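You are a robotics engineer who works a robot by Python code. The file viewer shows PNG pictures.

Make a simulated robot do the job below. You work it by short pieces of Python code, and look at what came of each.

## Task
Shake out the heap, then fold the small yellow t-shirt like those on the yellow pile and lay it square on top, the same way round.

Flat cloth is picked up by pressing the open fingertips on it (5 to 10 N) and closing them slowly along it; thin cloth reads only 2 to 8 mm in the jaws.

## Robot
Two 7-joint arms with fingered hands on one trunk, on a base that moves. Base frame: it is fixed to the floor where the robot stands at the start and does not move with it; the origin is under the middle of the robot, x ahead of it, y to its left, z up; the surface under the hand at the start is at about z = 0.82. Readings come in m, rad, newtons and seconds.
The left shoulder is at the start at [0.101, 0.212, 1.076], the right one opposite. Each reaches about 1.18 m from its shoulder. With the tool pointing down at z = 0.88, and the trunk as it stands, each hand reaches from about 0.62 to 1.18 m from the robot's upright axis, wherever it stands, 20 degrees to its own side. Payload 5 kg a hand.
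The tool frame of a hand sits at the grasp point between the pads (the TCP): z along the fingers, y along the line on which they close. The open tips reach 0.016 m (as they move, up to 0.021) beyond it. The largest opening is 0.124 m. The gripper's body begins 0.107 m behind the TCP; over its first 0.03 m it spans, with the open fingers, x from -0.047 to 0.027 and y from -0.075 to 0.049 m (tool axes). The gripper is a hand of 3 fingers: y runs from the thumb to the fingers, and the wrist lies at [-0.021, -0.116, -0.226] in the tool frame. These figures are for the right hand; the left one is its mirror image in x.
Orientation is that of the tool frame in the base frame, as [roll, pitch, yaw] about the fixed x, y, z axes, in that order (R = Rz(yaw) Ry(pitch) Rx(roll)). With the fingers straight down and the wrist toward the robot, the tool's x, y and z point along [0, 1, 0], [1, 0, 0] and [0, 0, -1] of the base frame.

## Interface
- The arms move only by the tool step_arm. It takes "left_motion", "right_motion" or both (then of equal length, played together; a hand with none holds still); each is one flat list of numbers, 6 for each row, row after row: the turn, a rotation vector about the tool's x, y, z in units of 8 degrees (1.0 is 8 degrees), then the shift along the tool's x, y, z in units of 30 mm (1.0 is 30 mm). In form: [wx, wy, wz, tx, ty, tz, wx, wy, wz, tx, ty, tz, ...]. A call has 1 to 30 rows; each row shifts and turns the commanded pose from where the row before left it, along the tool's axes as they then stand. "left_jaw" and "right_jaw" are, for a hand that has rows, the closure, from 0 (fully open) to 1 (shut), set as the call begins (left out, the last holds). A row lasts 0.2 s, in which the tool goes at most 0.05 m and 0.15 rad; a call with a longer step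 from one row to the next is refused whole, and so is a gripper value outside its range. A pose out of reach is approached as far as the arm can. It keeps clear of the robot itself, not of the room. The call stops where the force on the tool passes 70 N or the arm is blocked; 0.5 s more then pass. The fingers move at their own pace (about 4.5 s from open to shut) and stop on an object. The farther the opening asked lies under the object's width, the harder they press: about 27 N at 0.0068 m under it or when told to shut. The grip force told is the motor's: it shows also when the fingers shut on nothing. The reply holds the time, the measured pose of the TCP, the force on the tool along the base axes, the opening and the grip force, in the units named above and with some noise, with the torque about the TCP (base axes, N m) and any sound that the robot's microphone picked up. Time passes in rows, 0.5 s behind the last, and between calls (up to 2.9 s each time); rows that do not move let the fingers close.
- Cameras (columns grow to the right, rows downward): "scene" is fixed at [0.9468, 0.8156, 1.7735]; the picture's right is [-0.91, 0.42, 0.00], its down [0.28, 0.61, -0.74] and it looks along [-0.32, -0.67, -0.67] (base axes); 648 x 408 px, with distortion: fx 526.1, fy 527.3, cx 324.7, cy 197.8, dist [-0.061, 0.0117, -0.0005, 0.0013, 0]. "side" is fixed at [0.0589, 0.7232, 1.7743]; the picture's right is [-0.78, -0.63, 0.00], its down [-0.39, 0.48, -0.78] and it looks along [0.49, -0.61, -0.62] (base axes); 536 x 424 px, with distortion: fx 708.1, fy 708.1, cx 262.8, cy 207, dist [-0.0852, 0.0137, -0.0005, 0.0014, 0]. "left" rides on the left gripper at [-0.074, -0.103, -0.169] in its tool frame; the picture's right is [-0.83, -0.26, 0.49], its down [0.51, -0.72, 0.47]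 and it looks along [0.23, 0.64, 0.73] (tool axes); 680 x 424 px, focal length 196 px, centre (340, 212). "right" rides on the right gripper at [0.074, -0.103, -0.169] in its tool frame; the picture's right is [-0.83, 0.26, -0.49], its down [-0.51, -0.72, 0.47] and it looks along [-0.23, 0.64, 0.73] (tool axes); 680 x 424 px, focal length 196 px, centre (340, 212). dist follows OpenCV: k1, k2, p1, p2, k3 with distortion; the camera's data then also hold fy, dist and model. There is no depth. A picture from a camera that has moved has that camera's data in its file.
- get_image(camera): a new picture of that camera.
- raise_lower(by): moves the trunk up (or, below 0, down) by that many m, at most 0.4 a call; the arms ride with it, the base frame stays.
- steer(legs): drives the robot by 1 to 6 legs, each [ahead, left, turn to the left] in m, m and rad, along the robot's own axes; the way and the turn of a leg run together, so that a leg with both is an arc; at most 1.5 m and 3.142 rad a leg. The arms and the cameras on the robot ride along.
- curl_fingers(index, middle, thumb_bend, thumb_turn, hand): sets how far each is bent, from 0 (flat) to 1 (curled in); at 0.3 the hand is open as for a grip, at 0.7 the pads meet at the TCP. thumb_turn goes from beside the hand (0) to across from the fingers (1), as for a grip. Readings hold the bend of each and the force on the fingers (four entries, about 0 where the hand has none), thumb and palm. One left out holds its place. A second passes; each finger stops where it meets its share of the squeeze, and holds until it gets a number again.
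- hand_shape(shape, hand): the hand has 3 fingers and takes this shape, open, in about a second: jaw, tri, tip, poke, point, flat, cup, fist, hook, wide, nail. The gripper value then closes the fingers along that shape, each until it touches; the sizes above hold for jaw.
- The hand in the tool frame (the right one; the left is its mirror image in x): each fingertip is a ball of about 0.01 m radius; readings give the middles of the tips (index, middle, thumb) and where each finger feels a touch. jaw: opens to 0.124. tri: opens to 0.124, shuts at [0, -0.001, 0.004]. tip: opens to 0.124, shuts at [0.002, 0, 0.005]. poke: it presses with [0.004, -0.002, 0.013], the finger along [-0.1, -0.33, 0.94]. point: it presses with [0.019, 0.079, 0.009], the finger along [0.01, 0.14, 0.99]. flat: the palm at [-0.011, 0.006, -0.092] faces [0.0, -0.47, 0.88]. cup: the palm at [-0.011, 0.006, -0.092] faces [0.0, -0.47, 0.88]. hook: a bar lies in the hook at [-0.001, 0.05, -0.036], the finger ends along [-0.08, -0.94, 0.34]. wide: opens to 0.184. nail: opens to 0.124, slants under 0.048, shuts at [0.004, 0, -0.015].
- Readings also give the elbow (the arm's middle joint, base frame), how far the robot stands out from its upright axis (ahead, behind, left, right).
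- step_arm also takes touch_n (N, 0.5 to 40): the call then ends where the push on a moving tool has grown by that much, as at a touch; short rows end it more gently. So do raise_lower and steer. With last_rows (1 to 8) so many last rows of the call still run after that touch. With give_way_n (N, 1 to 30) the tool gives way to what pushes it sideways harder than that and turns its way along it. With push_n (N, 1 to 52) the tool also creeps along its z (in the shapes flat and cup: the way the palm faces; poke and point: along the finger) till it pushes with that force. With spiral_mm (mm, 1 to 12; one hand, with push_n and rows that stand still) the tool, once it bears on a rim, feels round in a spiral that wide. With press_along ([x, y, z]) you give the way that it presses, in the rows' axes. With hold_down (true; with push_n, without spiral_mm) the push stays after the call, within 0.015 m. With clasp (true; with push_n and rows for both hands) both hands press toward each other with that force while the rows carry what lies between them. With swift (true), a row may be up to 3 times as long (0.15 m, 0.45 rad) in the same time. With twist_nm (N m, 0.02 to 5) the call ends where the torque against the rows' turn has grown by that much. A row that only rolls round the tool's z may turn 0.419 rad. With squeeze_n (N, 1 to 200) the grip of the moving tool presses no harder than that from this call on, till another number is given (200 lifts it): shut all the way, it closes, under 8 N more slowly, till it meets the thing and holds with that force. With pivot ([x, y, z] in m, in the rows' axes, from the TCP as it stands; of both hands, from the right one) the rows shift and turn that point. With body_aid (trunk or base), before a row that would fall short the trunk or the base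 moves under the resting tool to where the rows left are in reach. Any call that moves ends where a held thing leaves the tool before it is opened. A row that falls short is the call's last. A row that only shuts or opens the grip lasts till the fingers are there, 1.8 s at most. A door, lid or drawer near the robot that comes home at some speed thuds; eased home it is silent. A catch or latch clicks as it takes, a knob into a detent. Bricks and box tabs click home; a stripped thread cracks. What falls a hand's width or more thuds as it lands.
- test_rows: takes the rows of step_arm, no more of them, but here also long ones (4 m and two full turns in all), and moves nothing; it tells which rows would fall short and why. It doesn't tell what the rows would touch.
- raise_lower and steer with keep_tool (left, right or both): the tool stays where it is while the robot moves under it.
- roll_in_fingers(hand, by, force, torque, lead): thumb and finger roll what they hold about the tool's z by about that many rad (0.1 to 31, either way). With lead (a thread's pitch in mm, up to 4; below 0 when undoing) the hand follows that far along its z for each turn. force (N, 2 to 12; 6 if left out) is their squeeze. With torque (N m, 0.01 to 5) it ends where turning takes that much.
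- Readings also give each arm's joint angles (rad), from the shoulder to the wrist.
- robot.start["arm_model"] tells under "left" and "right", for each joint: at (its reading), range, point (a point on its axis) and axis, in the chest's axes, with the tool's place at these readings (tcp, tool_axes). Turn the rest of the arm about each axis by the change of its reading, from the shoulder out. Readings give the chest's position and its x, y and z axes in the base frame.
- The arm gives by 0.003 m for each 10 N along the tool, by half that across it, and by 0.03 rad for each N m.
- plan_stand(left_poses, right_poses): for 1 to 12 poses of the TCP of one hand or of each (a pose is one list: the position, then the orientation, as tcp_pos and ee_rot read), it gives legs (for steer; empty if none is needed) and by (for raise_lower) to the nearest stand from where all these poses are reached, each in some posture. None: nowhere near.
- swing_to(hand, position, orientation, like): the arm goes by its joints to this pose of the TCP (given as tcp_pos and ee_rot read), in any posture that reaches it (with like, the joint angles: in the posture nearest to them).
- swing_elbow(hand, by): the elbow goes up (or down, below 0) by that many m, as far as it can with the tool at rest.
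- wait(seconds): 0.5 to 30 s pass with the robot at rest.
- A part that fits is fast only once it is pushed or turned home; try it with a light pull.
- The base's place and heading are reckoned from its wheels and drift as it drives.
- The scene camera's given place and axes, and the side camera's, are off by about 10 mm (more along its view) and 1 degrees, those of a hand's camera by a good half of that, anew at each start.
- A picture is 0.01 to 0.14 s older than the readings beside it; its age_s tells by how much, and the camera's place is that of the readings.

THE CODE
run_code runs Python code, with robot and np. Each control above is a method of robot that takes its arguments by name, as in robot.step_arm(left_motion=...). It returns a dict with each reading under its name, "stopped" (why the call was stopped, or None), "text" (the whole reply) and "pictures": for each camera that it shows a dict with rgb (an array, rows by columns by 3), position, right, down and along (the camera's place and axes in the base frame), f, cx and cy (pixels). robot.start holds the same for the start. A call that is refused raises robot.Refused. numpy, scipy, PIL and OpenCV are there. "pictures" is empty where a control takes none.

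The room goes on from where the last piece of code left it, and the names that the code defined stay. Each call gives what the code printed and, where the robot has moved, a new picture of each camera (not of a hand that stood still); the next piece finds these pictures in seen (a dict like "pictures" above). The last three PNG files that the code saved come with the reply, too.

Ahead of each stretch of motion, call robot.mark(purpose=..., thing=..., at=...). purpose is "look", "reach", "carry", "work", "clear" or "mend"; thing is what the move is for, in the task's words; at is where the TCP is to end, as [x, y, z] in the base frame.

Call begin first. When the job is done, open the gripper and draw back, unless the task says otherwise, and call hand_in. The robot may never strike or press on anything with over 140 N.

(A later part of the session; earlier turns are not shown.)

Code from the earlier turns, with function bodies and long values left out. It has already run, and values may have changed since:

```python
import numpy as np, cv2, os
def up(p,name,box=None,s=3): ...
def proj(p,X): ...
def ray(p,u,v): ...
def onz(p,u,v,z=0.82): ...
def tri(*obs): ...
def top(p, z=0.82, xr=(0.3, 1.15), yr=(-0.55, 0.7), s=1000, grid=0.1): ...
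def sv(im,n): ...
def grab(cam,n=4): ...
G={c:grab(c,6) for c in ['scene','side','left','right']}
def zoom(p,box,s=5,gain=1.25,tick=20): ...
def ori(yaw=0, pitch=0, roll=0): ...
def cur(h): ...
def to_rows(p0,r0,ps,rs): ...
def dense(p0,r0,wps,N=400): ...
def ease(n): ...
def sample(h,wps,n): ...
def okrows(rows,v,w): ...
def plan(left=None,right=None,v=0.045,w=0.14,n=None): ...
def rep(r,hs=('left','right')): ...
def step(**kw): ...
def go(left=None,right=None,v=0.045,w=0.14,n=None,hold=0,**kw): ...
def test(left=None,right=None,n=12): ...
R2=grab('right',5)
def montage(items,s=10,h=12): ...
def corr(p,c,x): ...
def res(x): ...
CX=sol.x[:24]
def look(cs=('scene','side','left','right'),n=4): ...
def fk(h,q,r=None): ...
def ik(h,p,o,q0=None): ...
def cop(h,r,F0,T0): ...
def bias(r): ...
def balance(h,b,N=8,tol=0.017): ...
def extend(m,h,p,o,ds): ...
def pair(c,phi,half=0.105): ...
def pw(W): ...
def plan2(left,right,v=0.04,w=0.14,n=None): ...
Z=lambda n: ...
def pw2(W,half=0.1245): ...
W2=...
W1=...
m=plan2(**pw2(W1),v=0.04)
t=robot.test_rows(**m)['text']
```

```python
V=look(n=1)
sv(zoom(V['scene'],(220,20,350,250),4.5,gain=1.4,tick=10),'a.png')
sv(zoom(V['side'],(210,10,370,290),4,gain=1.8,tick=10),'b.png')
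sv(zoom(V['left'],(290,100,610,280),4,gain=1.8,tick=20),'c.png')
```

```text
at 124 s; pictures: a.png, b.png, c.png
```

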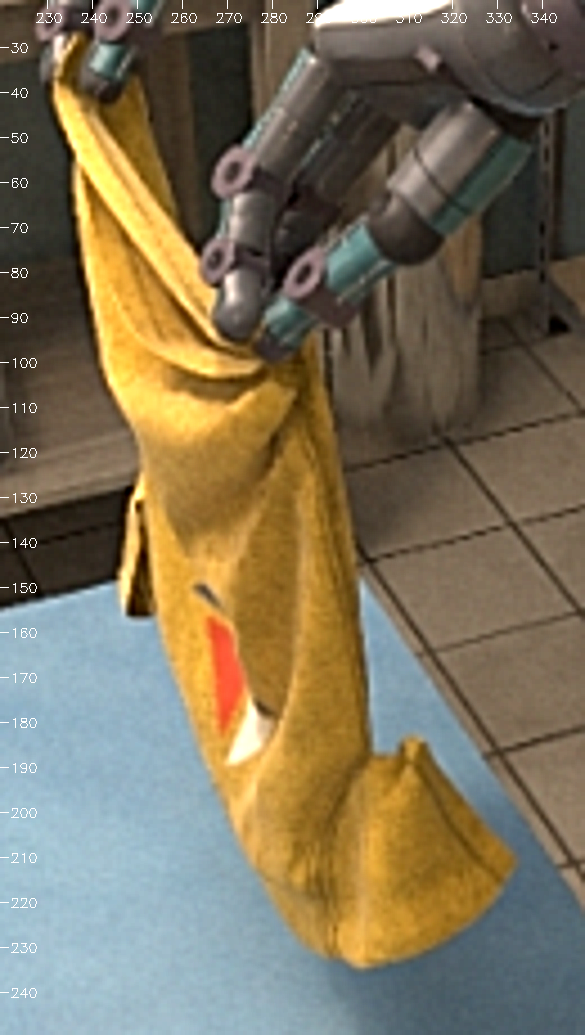

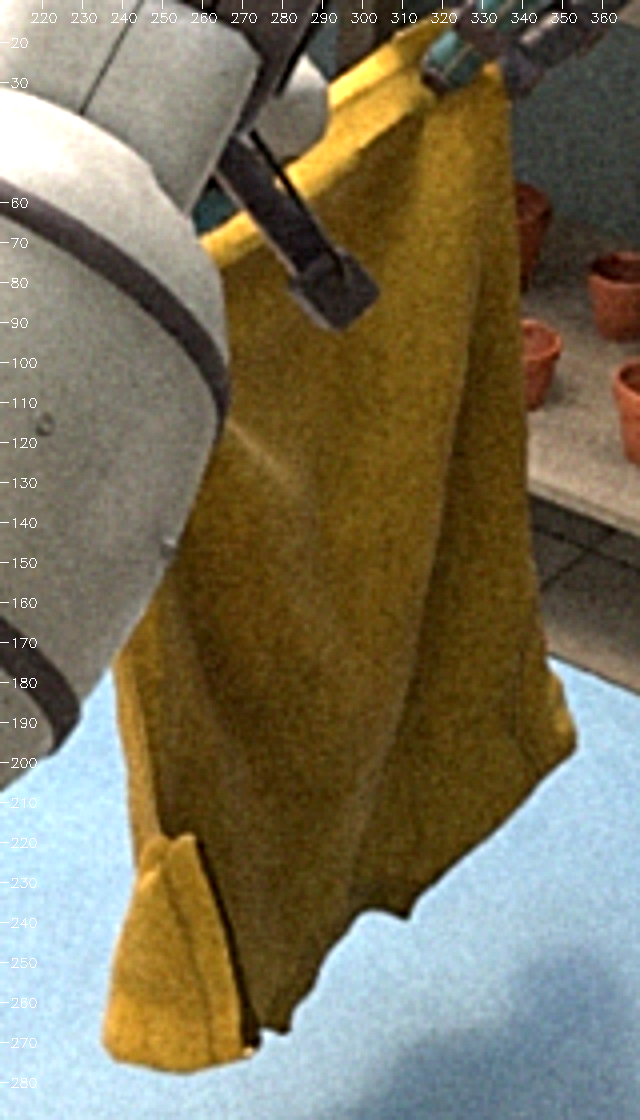

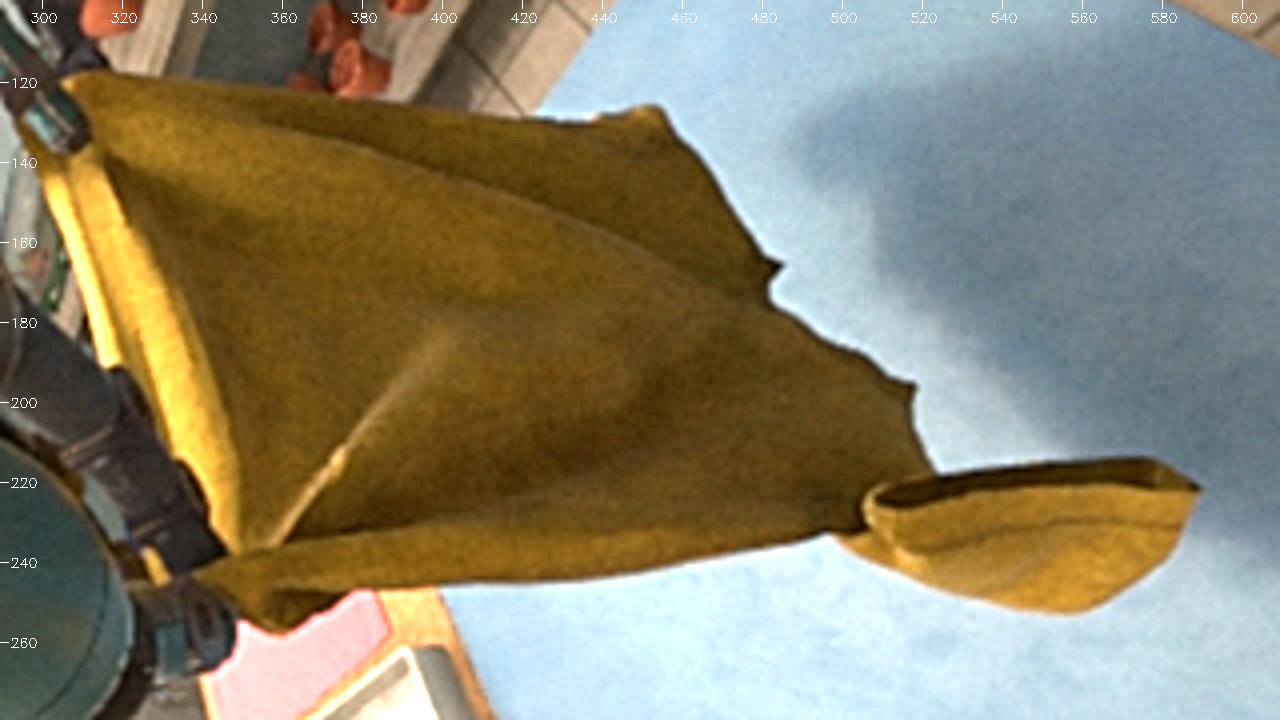

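```python
print('L cuff top',tri((V['scene'],334,211),(V['side'],272,272),(V['left'],589,222)))
print('L cuff low',tri((V['scene'],311,184),(V['side'],255,219),(V['left'],508,224)))
print('collar L',tri((V['side'],282,268),(V['left'],518,196)))
print('collar R',tri((V['side'],312,239),(V['left'],485,166)))
print('R shoulder',tri((V['side'],353,196),(V['left'],454,126)))
for z in (0.90,0.92,0.94,0.96,0.98,1.0): print(z,np.round(onz(V['scene'],247,156,z),3),np.round(onz(V['scene'],250,127,z),3))
sv(zoom(V['right'],(200,230,440,424),4,gain=1.7,tick=20),'c.png')
```

```text
L cuff top (array([0.57822118, 0.07010978, 0.99016919]), [array([ 0.8, -0.3]), array([-0.8,  0.9]), array([-2.9, -0.6])])
L cuff low (array([0.62428869, 0.04798213, 1.06358071]), [array([0. , 0.2]), array([2.8, 0.3]), array([-1.5,  2.9])])
collar L (array([ 0.63915455, -0.0378637 ,  0.88764027]), [array([-0.1,  0. ]), array([ 0. , -0.1])])
collar R (array([ 0.64080168, -0.13143135,  0.89470852]), [array([-0.4,  0.1]), array([ 0.1, -0.4])])
R shoulder (array([ 0.61049221, -0.21932447,  0.9611216 ]), [array([ 0.2, -0. ]), array([0.1, 0.2])])
0.9 [ 0.665 -0.307  0.9  ] [ 0.615 -0.437  0.9  ]
0.92 [ 0.672 -0.282  0.92 ] [ 0.623 -0.408  0.92 ]
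0.94 [ 0.678 -0.256  0.94 ] [ 0.63 -0.38  0.94]
0.96 [ 0.684 -0.23   0.96 ] [ 0.638 -0.351  0.96 ]
0.98 [ 0.691 -0.204  0.98 ] [ 0.645 -0.322  0.98 ]
1.0 [ 0.697 -0.178  1.   ] [ 0.653 -0.293  1.   ]
at 124 s; pictures: c.png
```

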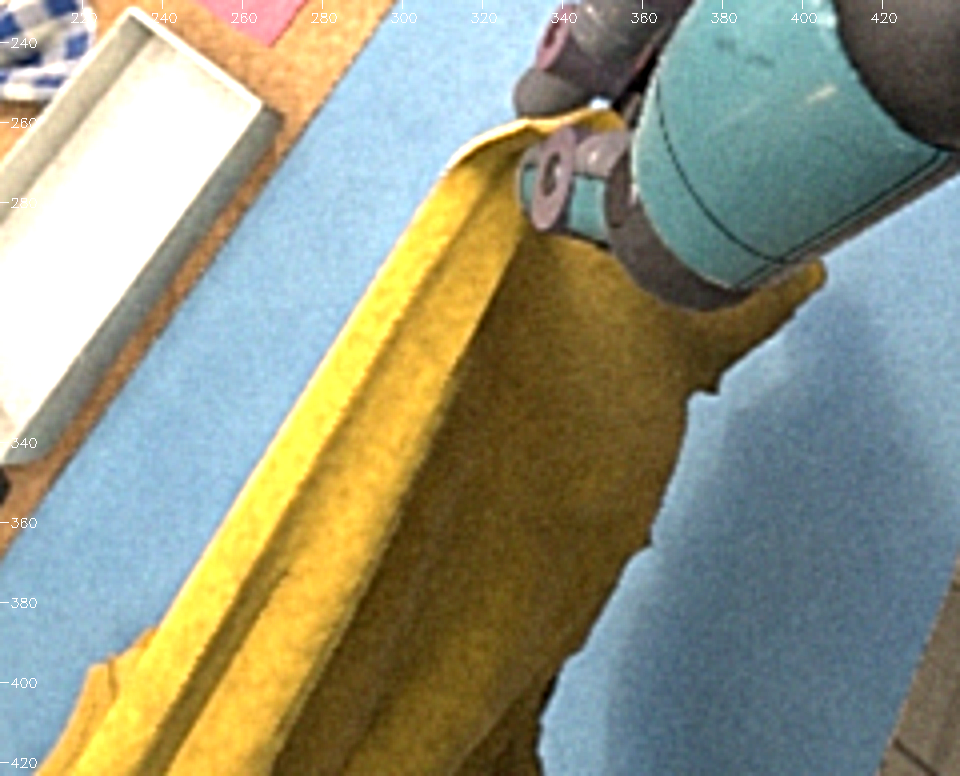

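```python
W2=[((0.62,-0.15,1.265),-13,(-95,0,32),(-95,-26,32)),((0.615,-0.17,1.225),-15,(-97,0,30),(-97,-26,30)),((0.65,-0.145,1.18),-13,(-95,0,30),(-95,-24,30)),((0.71,-0.10,1.125),-8,(-90,0,30),(-90,-19,30)),((0.785,-0.055,1.065),0,(-84,0,28),(-84,-13,28))]
robot.mark(purpose="work",thing="small yellow t-shirt (lay it out face down)",at=[1.01,-0.2,0.85])
m=plan2(**pw2(W2),v=0.025); t=robot.test_rows(**m)['text']; print(t[:300],len(m['left_motion'])//6)
if t.startswith('every'):
    r=step(**m); rep(r)
    V=look(n=2)
    B=((0.47,0.9),(-0.40,0.16),1800,0.05)
    sv(top(V['scene'],0.828,*B),'a.png');sv(top(V['left'],0.828,*B),'c.png');sv(top(V['right'],0.828,*B),'b.png')
```

```text
every row is in reach
left fingertips at the last pose, as now bent (base frame): [[0.781, 0.052, 1.057], [0.8, 0.071, 1.068], [0.782, 0.071, 1.061]]
right fingertips at the last pose, as now bent (base frame): [[0.795, -0.178, 1.066], [0.773, -0.178, 1.056], [0.783, -0.161, 1.067]] 26
t 129.4 stopped None
left [0.7849 0.0692 1.0652] [-3.14  -0.494  0.106] F [0.6, -0.8, -1.6] w 0.0 g 26.5 elb [0.4659, 0.5211, 1.104]
right [ 0.7861 -0.1799  1.0654] [-2.914 -0.491  0.099] F [-0.2, -0.3, -0.2] w 0.0 g 26.8 elb [0.4421, -0.5199, 1.2149]
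at 130 s; pictures: scene, right, left, side, a.png, c.png, b.png
```

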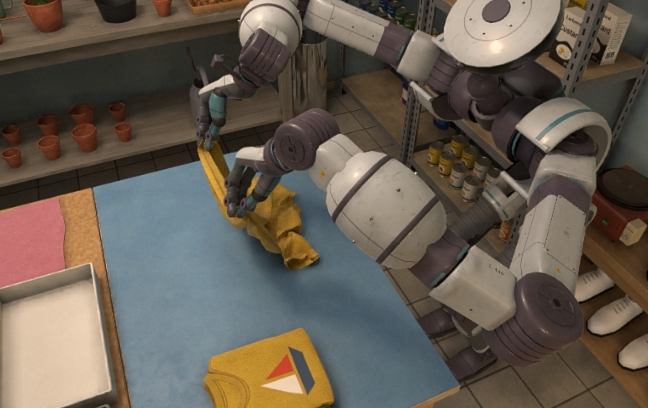

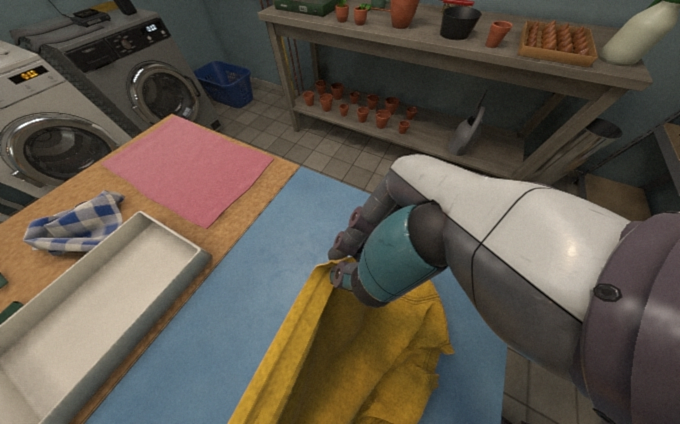

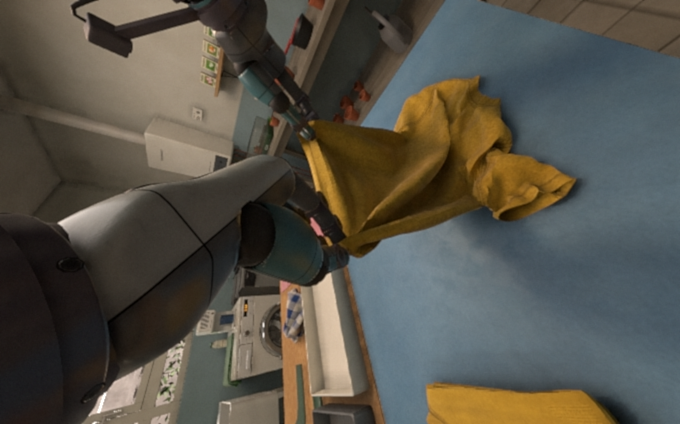

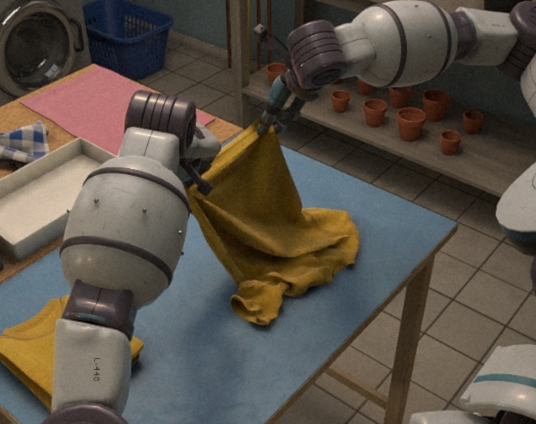

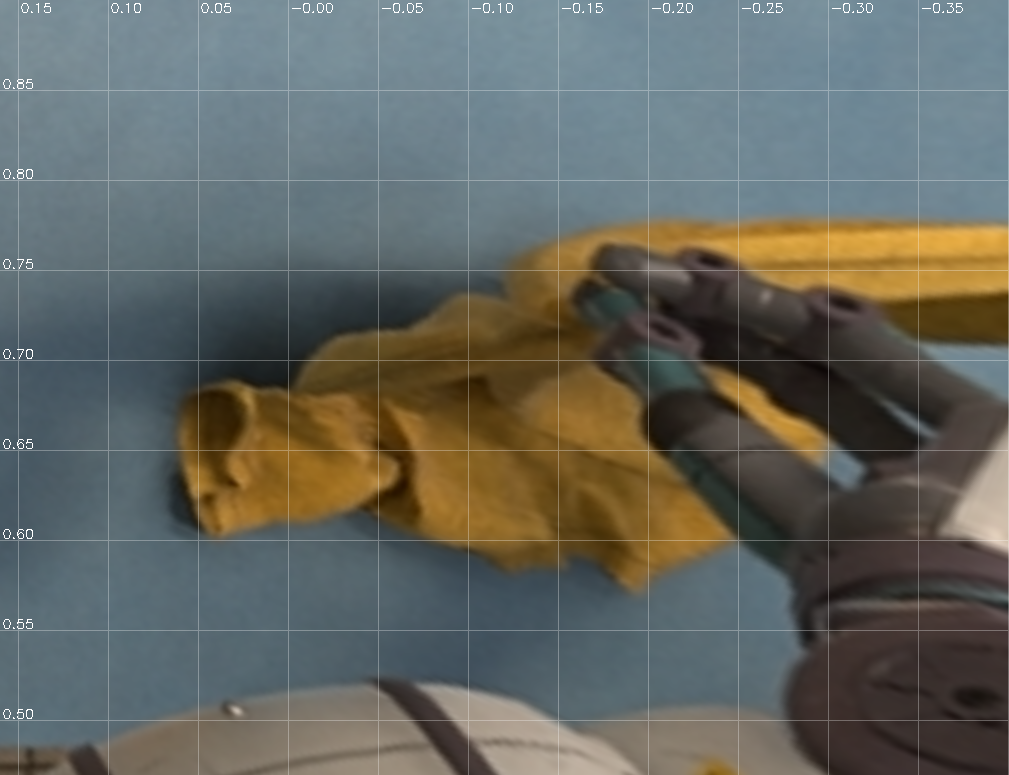

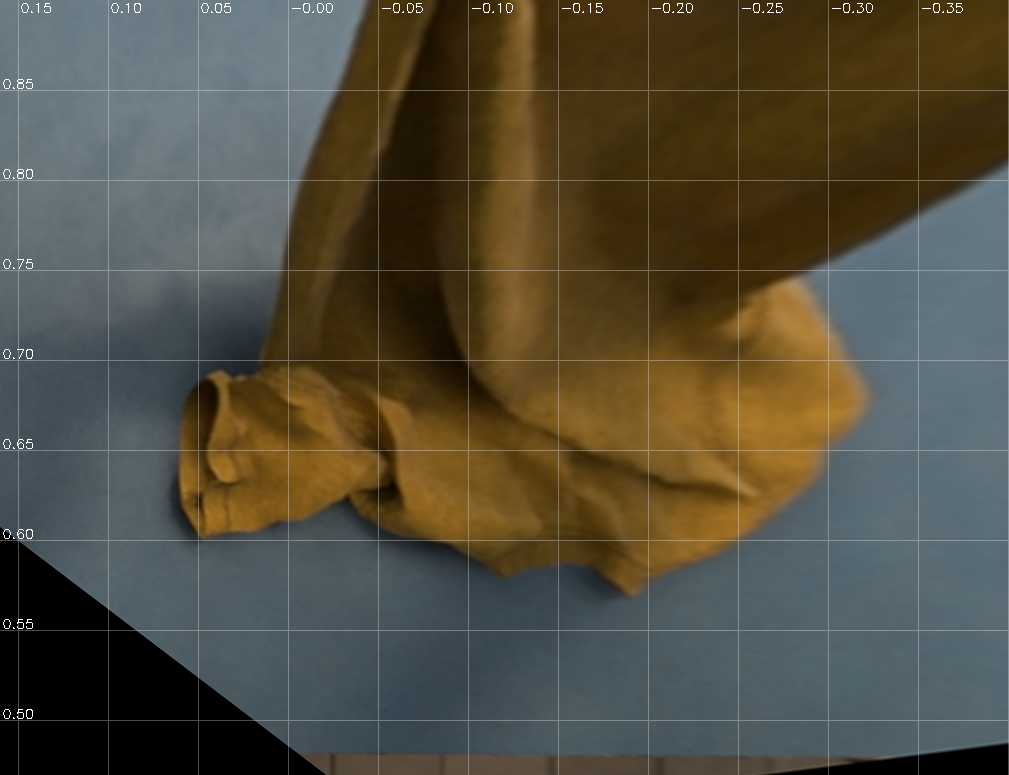

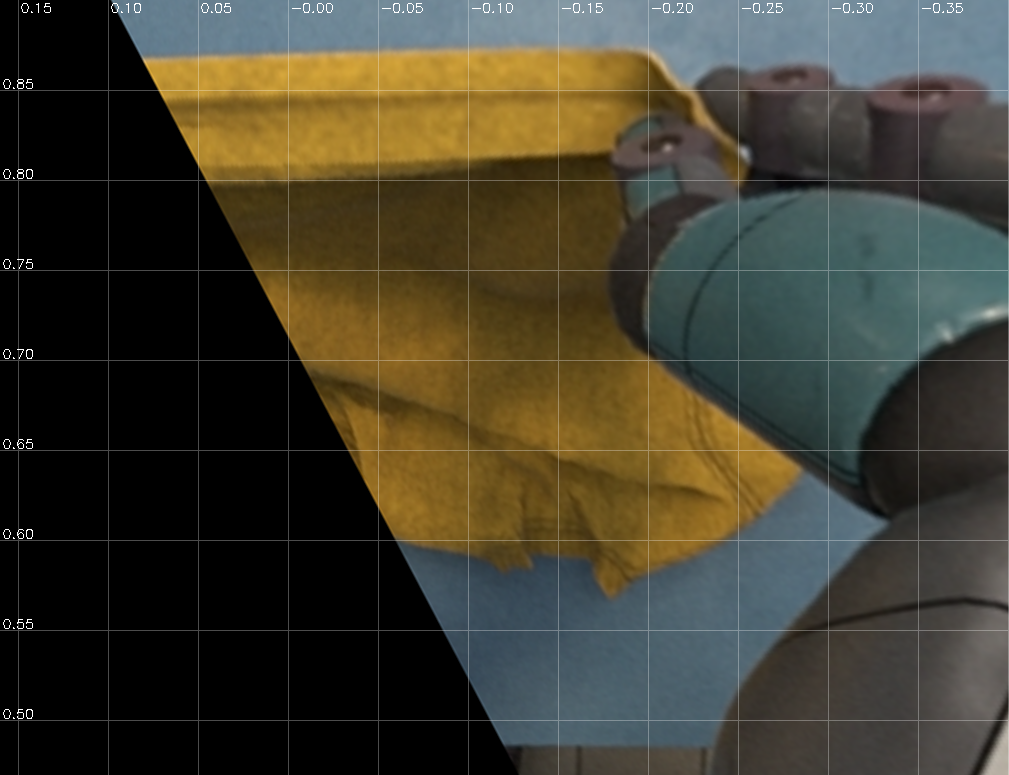

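```python
W3=[((0.855,-0.115,1.005),-1,(-85,0,24),(-85,-8,24)),((0.94,-0.148,0.92),-2,(-86,0,18),(-88,-3,17)),((1.015,-0.155,0.852),-2,(-86,0,15),(-90,0,12))]
m=plan2(**pw2(W3),v=0.028); t=robot.test_rows(**m)['text']; print(t[:300],len(m['left_motion'])//6)
if t.startswith('every'):
    r=step(**m); rep(r)
    V=look(n=3)
    B=((0.52,1.08),(-0.44,0.14),1800,0.05)
    sv(top(V['scene'],0.828,*B),'a.png');sv(top(V['left'],0.828,*B),'c.png');sv(top(V['side'],0.828,*B),'b.png')
```

```text
every row is in reach
left fingertips at the last pose, as now bent (base frame): [[1.011, -0.049, 0.844], [1.033, -0.029, 0.85], [1.014, -0.03, 0.847]]
right fingertips at the last pose, as now bent (base frame): [[1.021, -0.277, 0.851], [0.997, -0.276, 0.847], [1.011, -0.259, 0.85]] 16
t 133.4 stopped None
left [ 1.0183 -0.0301  0.8507] [-3.141 -0.258  0.064] F [-0.1, -0.9, -0.9] w 0.0 g 27.1 elb [0.5738, 0.2689, 1.032]
right [ 1.0113 -0.2784  0.853 ] [-3.142e+00 -2.130e-01  2.000e-03] F [-0.2, 0.1, -0.2] w 0.0 g 27.2 elb [0.553, -0.3668, 1.1171]
at 133 s; pictures: scene, right, left, side, a.png, c.png, b.png
```

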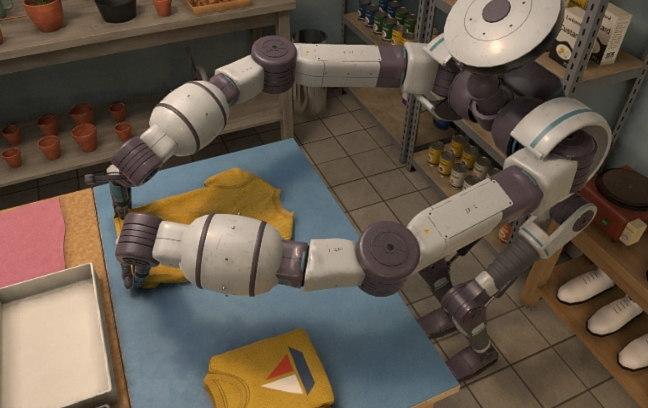

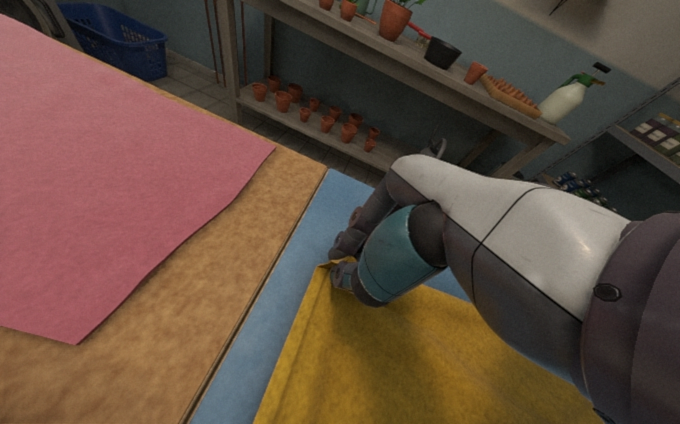

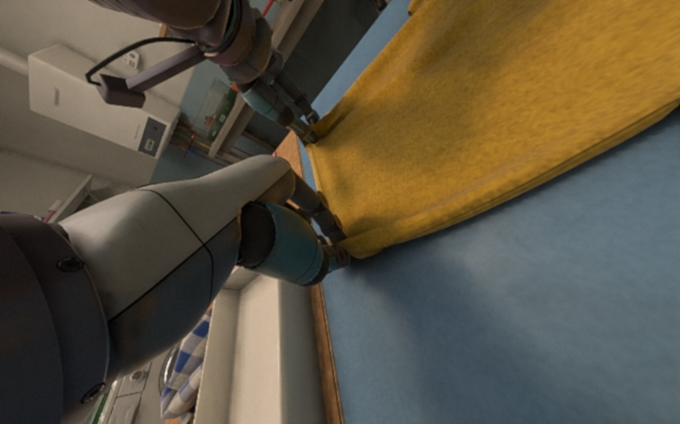

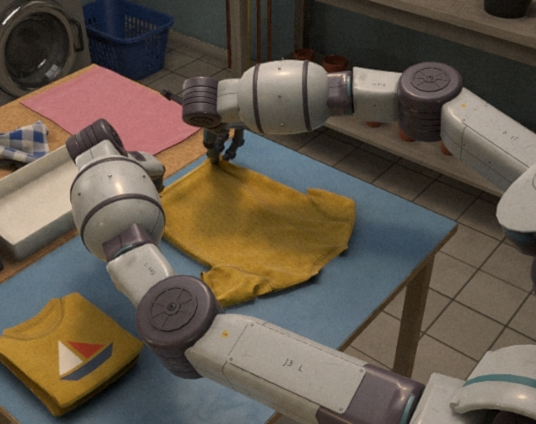

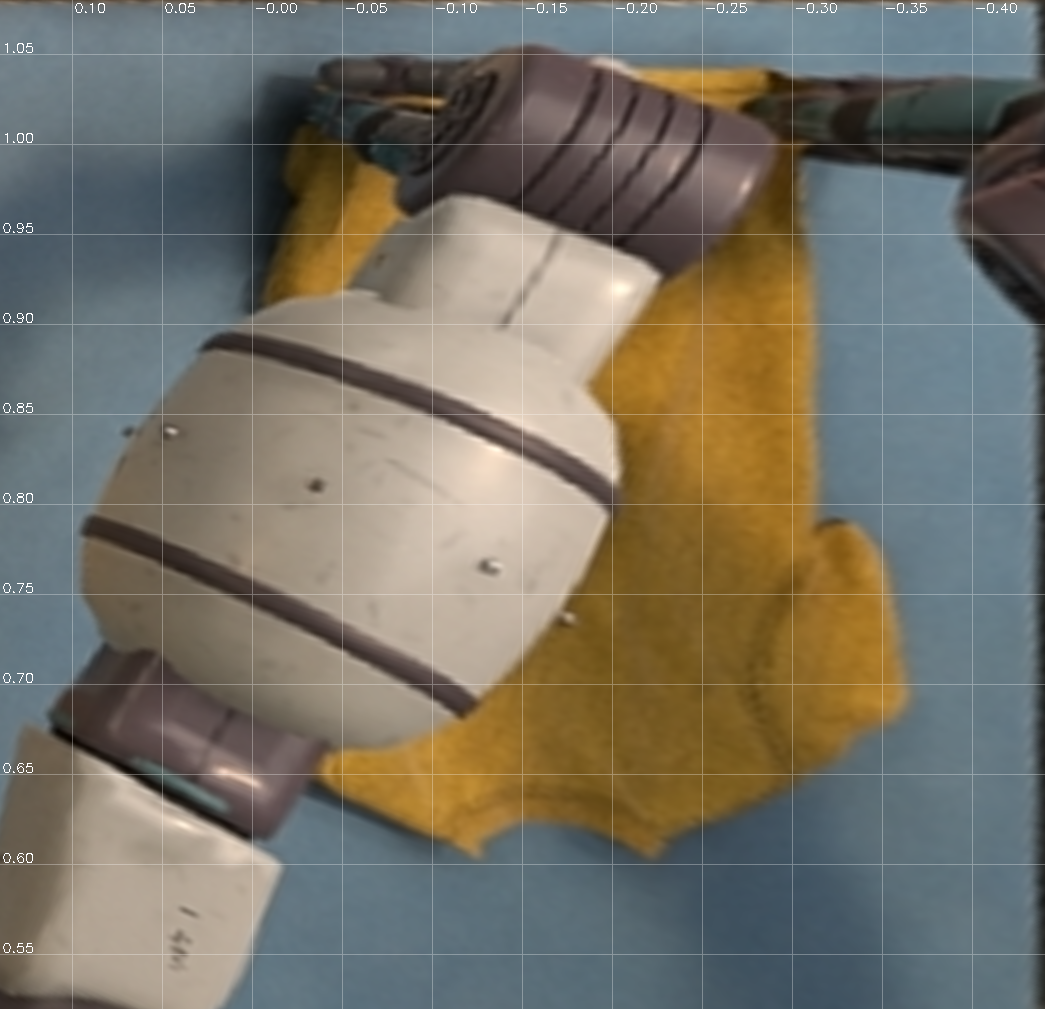

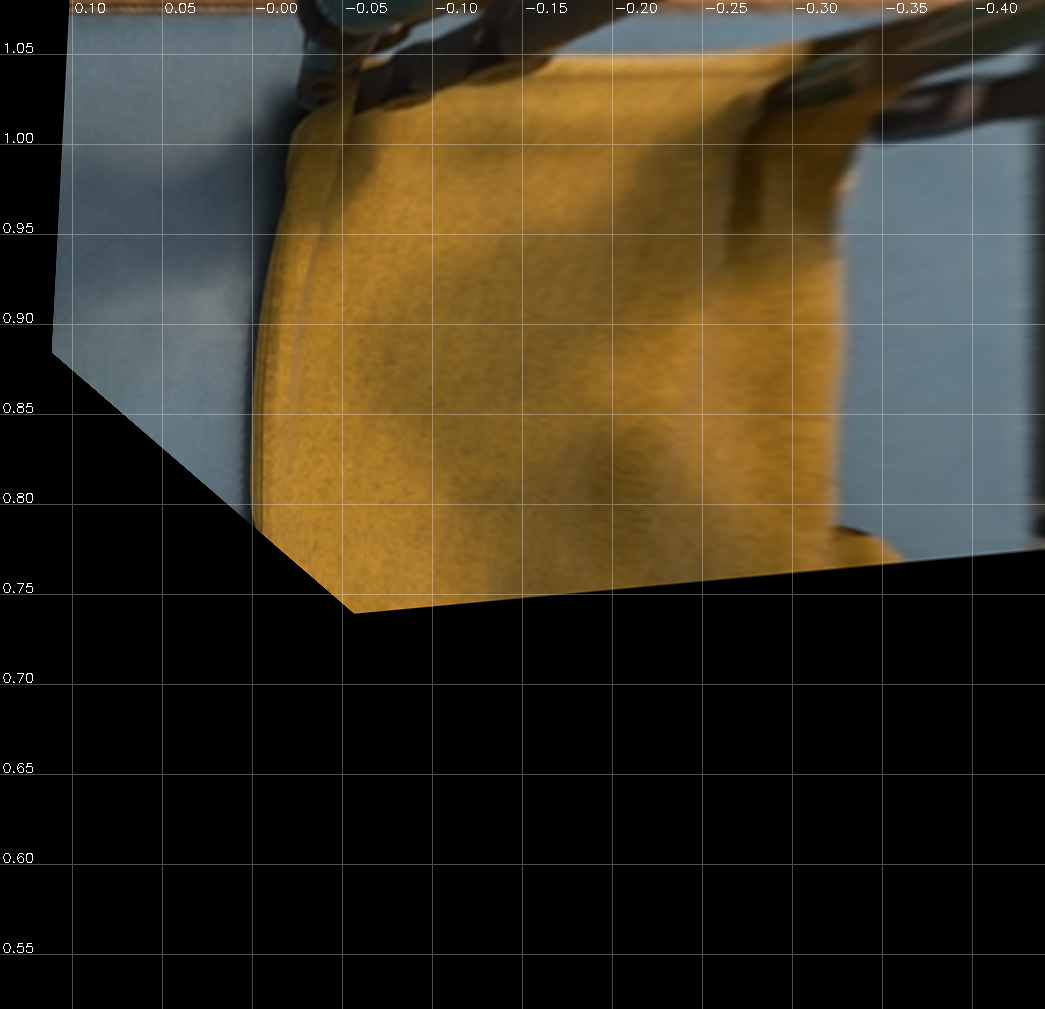

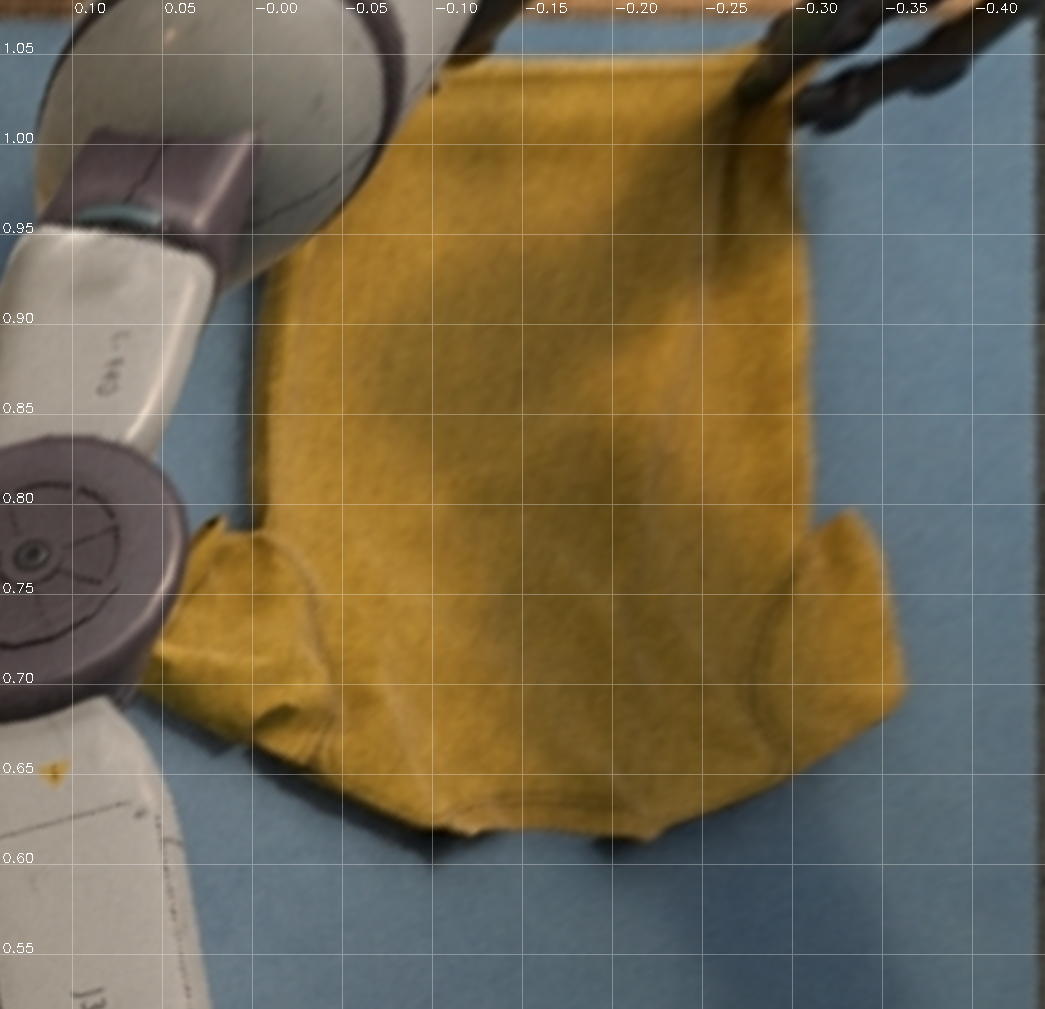

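```python
Lx=corr(G['left'],'left',CX); Rx=corr(R2,'right',CX); Sx=corr(G['scene'],'scene',CX)
B=((0.68,0.99),(0.18,0.46),2500,0.02)
sv(np.hstack([top(Lx,0.857,*B),top(Sx,0.857,*B)]),'a.png')
pL,rL=cur('left'); pR,rR=cur('right')
oRo=ori(-90,-32,12)
mL=[((1.018,-0.043,0.874),ori(-82,0,18)),((1.018,-0.078,0.888),ori(-78,0,21)),((1.018,-0.108,0.872),ori(-76,0,23)),((1.018,-0.120,0.850),ori(-75,0,24))]
mR=[(pR+[0,0,0.002],ori(-90,-17,12)),(pR+[0,0,0.003],ori(-90,-28,12)),(pR+[0,0,0.003],oRo),(pR+[0,0,0.003],oRo)]
m=plan2(mL,mR,v=0.025,w=0.12); t=robot.test_rows(**m)['text']; print(t[:600],len(m['left_motion'])//6)
```

```text
every row is in reach
left fingertips at the last pose, as now bent (base frame): [[1.016, -0.139, 0.843], [1.033, -0.117, 0.852], [1.015, -0.12, 0.846]]
right fingertips at the last pose, as now bent (base frame): [[1.02, -0.275, 0.855], [0.996, -0.275, 0.851], [1.009, -0.261, 0.863]] 9
at 133 s; pictures: scene, side, a.png
```

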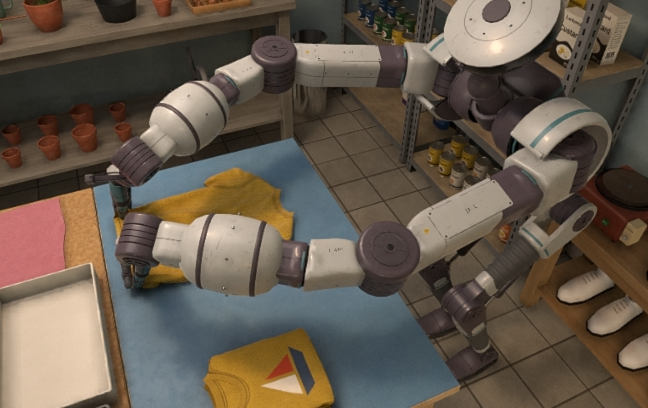

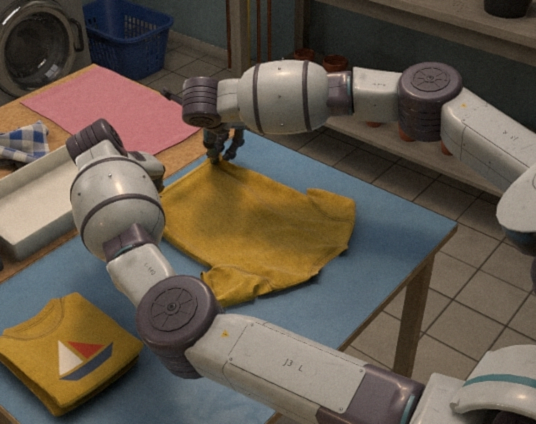

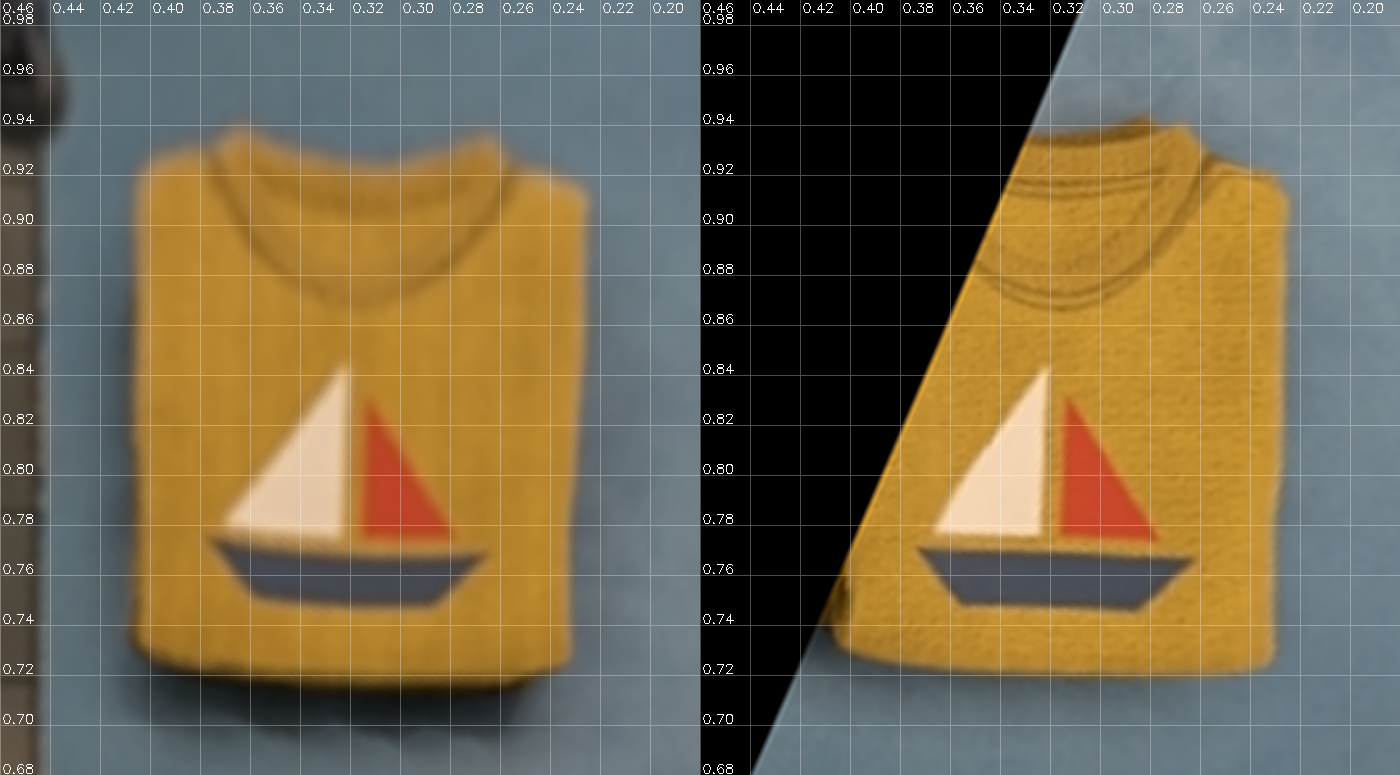

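```python
robot.mark(purpose="work",thing="small yellow t-shirt (fold the left side in)",at=[1.018,-0.12,0.85])
r=step(**m); rep(r)
V=look(n=3)
B=((0.56,1.08),(-0.40,0.12),1800,0.05)
sv(top(V['left'],0.833,*B),'c.png');sv(top(V['side'],0.833,*B),'b.png')
```

```text
t 135.7 stopped None
left [ 1.0185 -0.1204  0.8507] [-3.14  -0.417  0.265] F [0.3, -0.3, -0.8] w 0.0 g 27.1 elb [0.577, 0.2531, 1.0378]
right [ 1.0124 -0.2785  0.8562] [-2.589 -0.211  0.006] F [-0.4, -0.4, 0.0] w 0.0 g 26.5 elb [0.52, -0.4439, 1.0911]
at 136 s; pictures: scene, right, left, side, c.png, b.png
```

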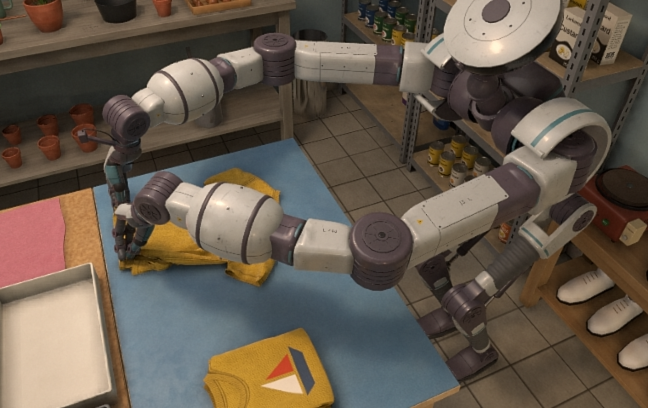

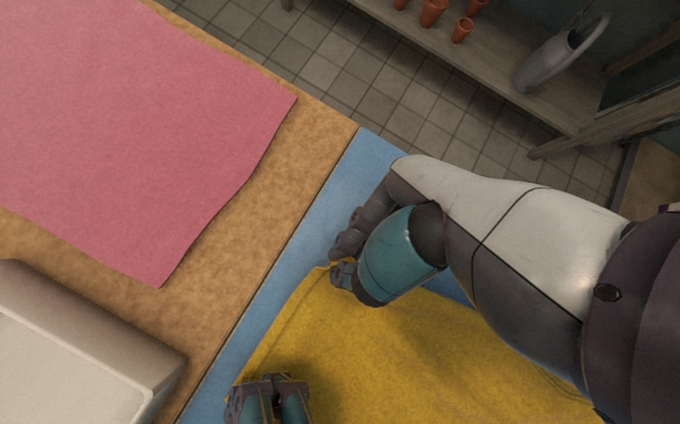

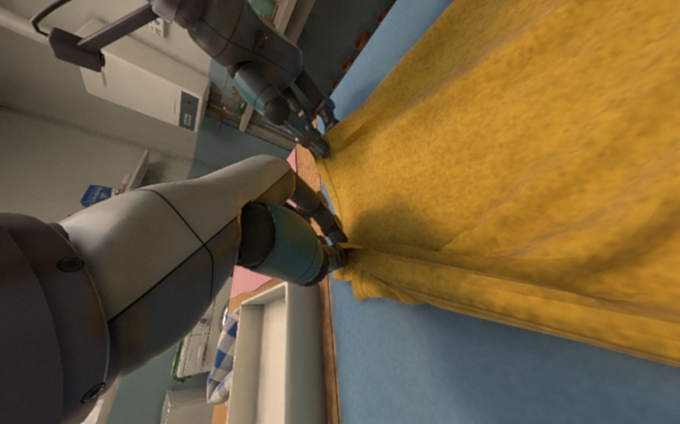

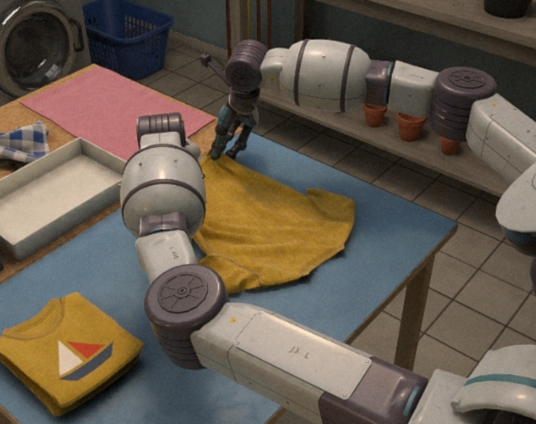

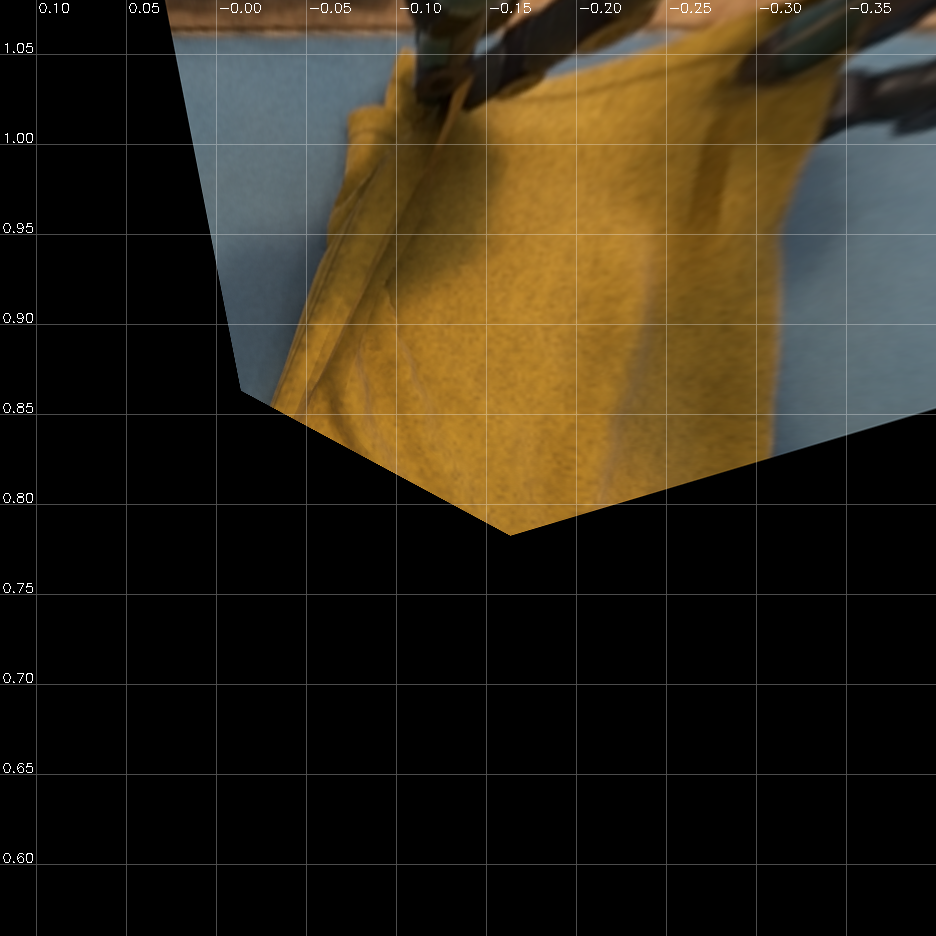

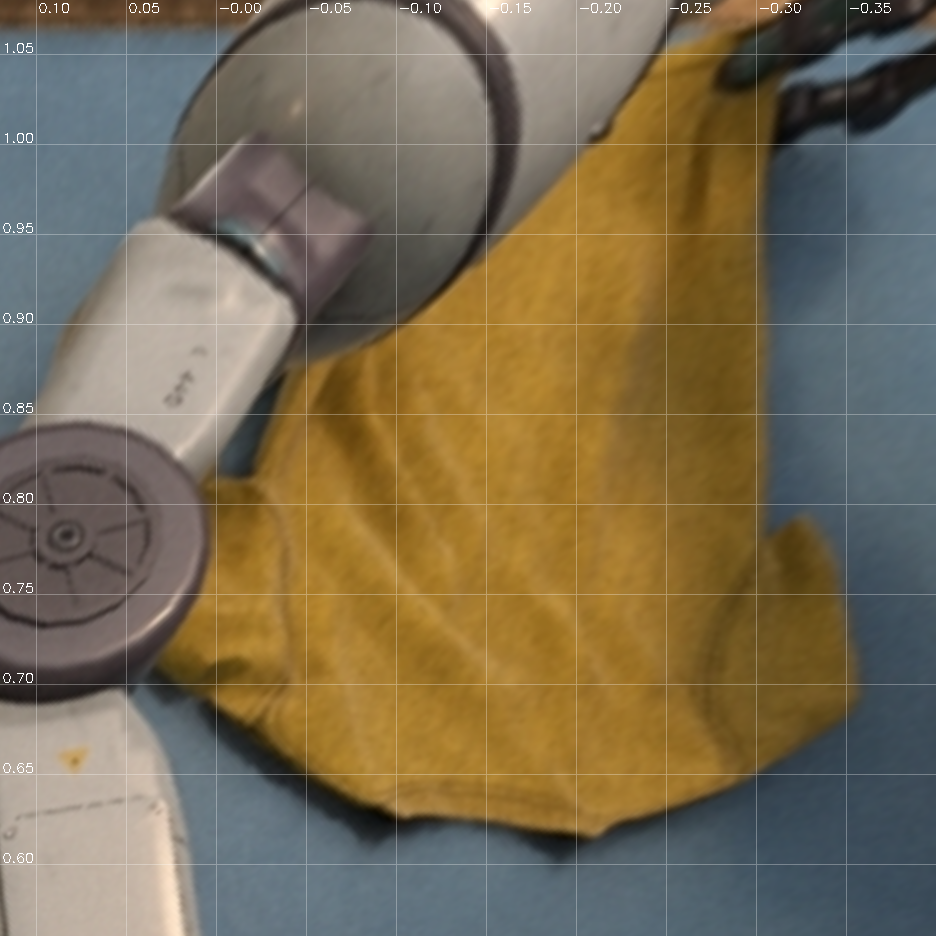

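```python
robot.mark(purpose="mend",thing="small yellow t-shirt (spread the hem again)",at=[1.012,-0.03,0.85])
pR,rR=cur('right')
m=plan2([((1.012,-0.078,0.866),ori(-79,0,20)),((1.010,-0.030,0.848),ori(-85,0,15))],[(pR+[-0.002,0,-0.004],ori(-90,-18,10)),(pR+[-0.004,-0.002,-0.010],ori(-90,-2,5))],v=0.025,w=0.13)
r=step(**m); rep(r)
robot.mark(purpose="reach",thing="small yellow t-shirt (left sleeve)",at=[0.73,-0.04,0.93])
pR,rR=cur('right')
r=go(right=[(pR+[0,-0.012,0.0],rR)],n=4,right_jaw=0.62)
m=plan(right=[(pR+[-0.01,-0.014,0.05],rR),((0.86,-0.22,0.94),ori(-45)),((0.73,-0.06,0.93),ori(5))],v=0.045,w=0.148)
t=robot.test_rows(**m)['text']; print(t[:300],len(m['right_motion'])//6)
if t.startswith('every'):
    r=step(**m); rep(r)
    V=look(n=3)
    B=((0.56,1.08),(-0.40,0.14),1800,0.05)
    sv(top(V['right'],0.829,*B),'c.png');sv(top(V['side'],0.829,*B),'b.png');sv(top(V['left'],0.829,*B),'a.png')
```

```text
t 137.4 stopped None
left [ 1.0107 -0.0295  0.8463] [ 3.133 -0.262  0.091] F [0.3, -0.7, -0.9] w 0.0 g 26.8 elb [0.5711, 0.2888, 1.027]
right [ 1.0086 -0.2799  0.8464] [-3.098e+00 -8.200e-02 -2.000e-03] F [-0.5, 0.0, -0.2] w 0.0 g 26.6 elb [0.5612, -0.3439, 1.11]
every row is in reach
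right fingertips at the last pose, as now bent (base frame): [[0.762, -0.048, 0.924], [0.764, -0.073, 0.924], [0.695, -0.063, 0.926]] 16
t 142.2 stopped None
left [ 1.01   -0.0302  0.8469] [ 3.135 -0.262  0.091] F [0.5, -0.3, -0.8] w 0.0 g 26.7 elb [0.571, 0.289, 1.0281]
right [ 0.7291 -0.06    0.9292] [-3.14   0.006  1.656] F [0.2, -0.3, -0.6] w 0.048 g 0.1 elb [0.4649, -0.5051, 1.1851]
at 142 s; pictures: scene, right, left, side, c.png, b.png, a.png
```

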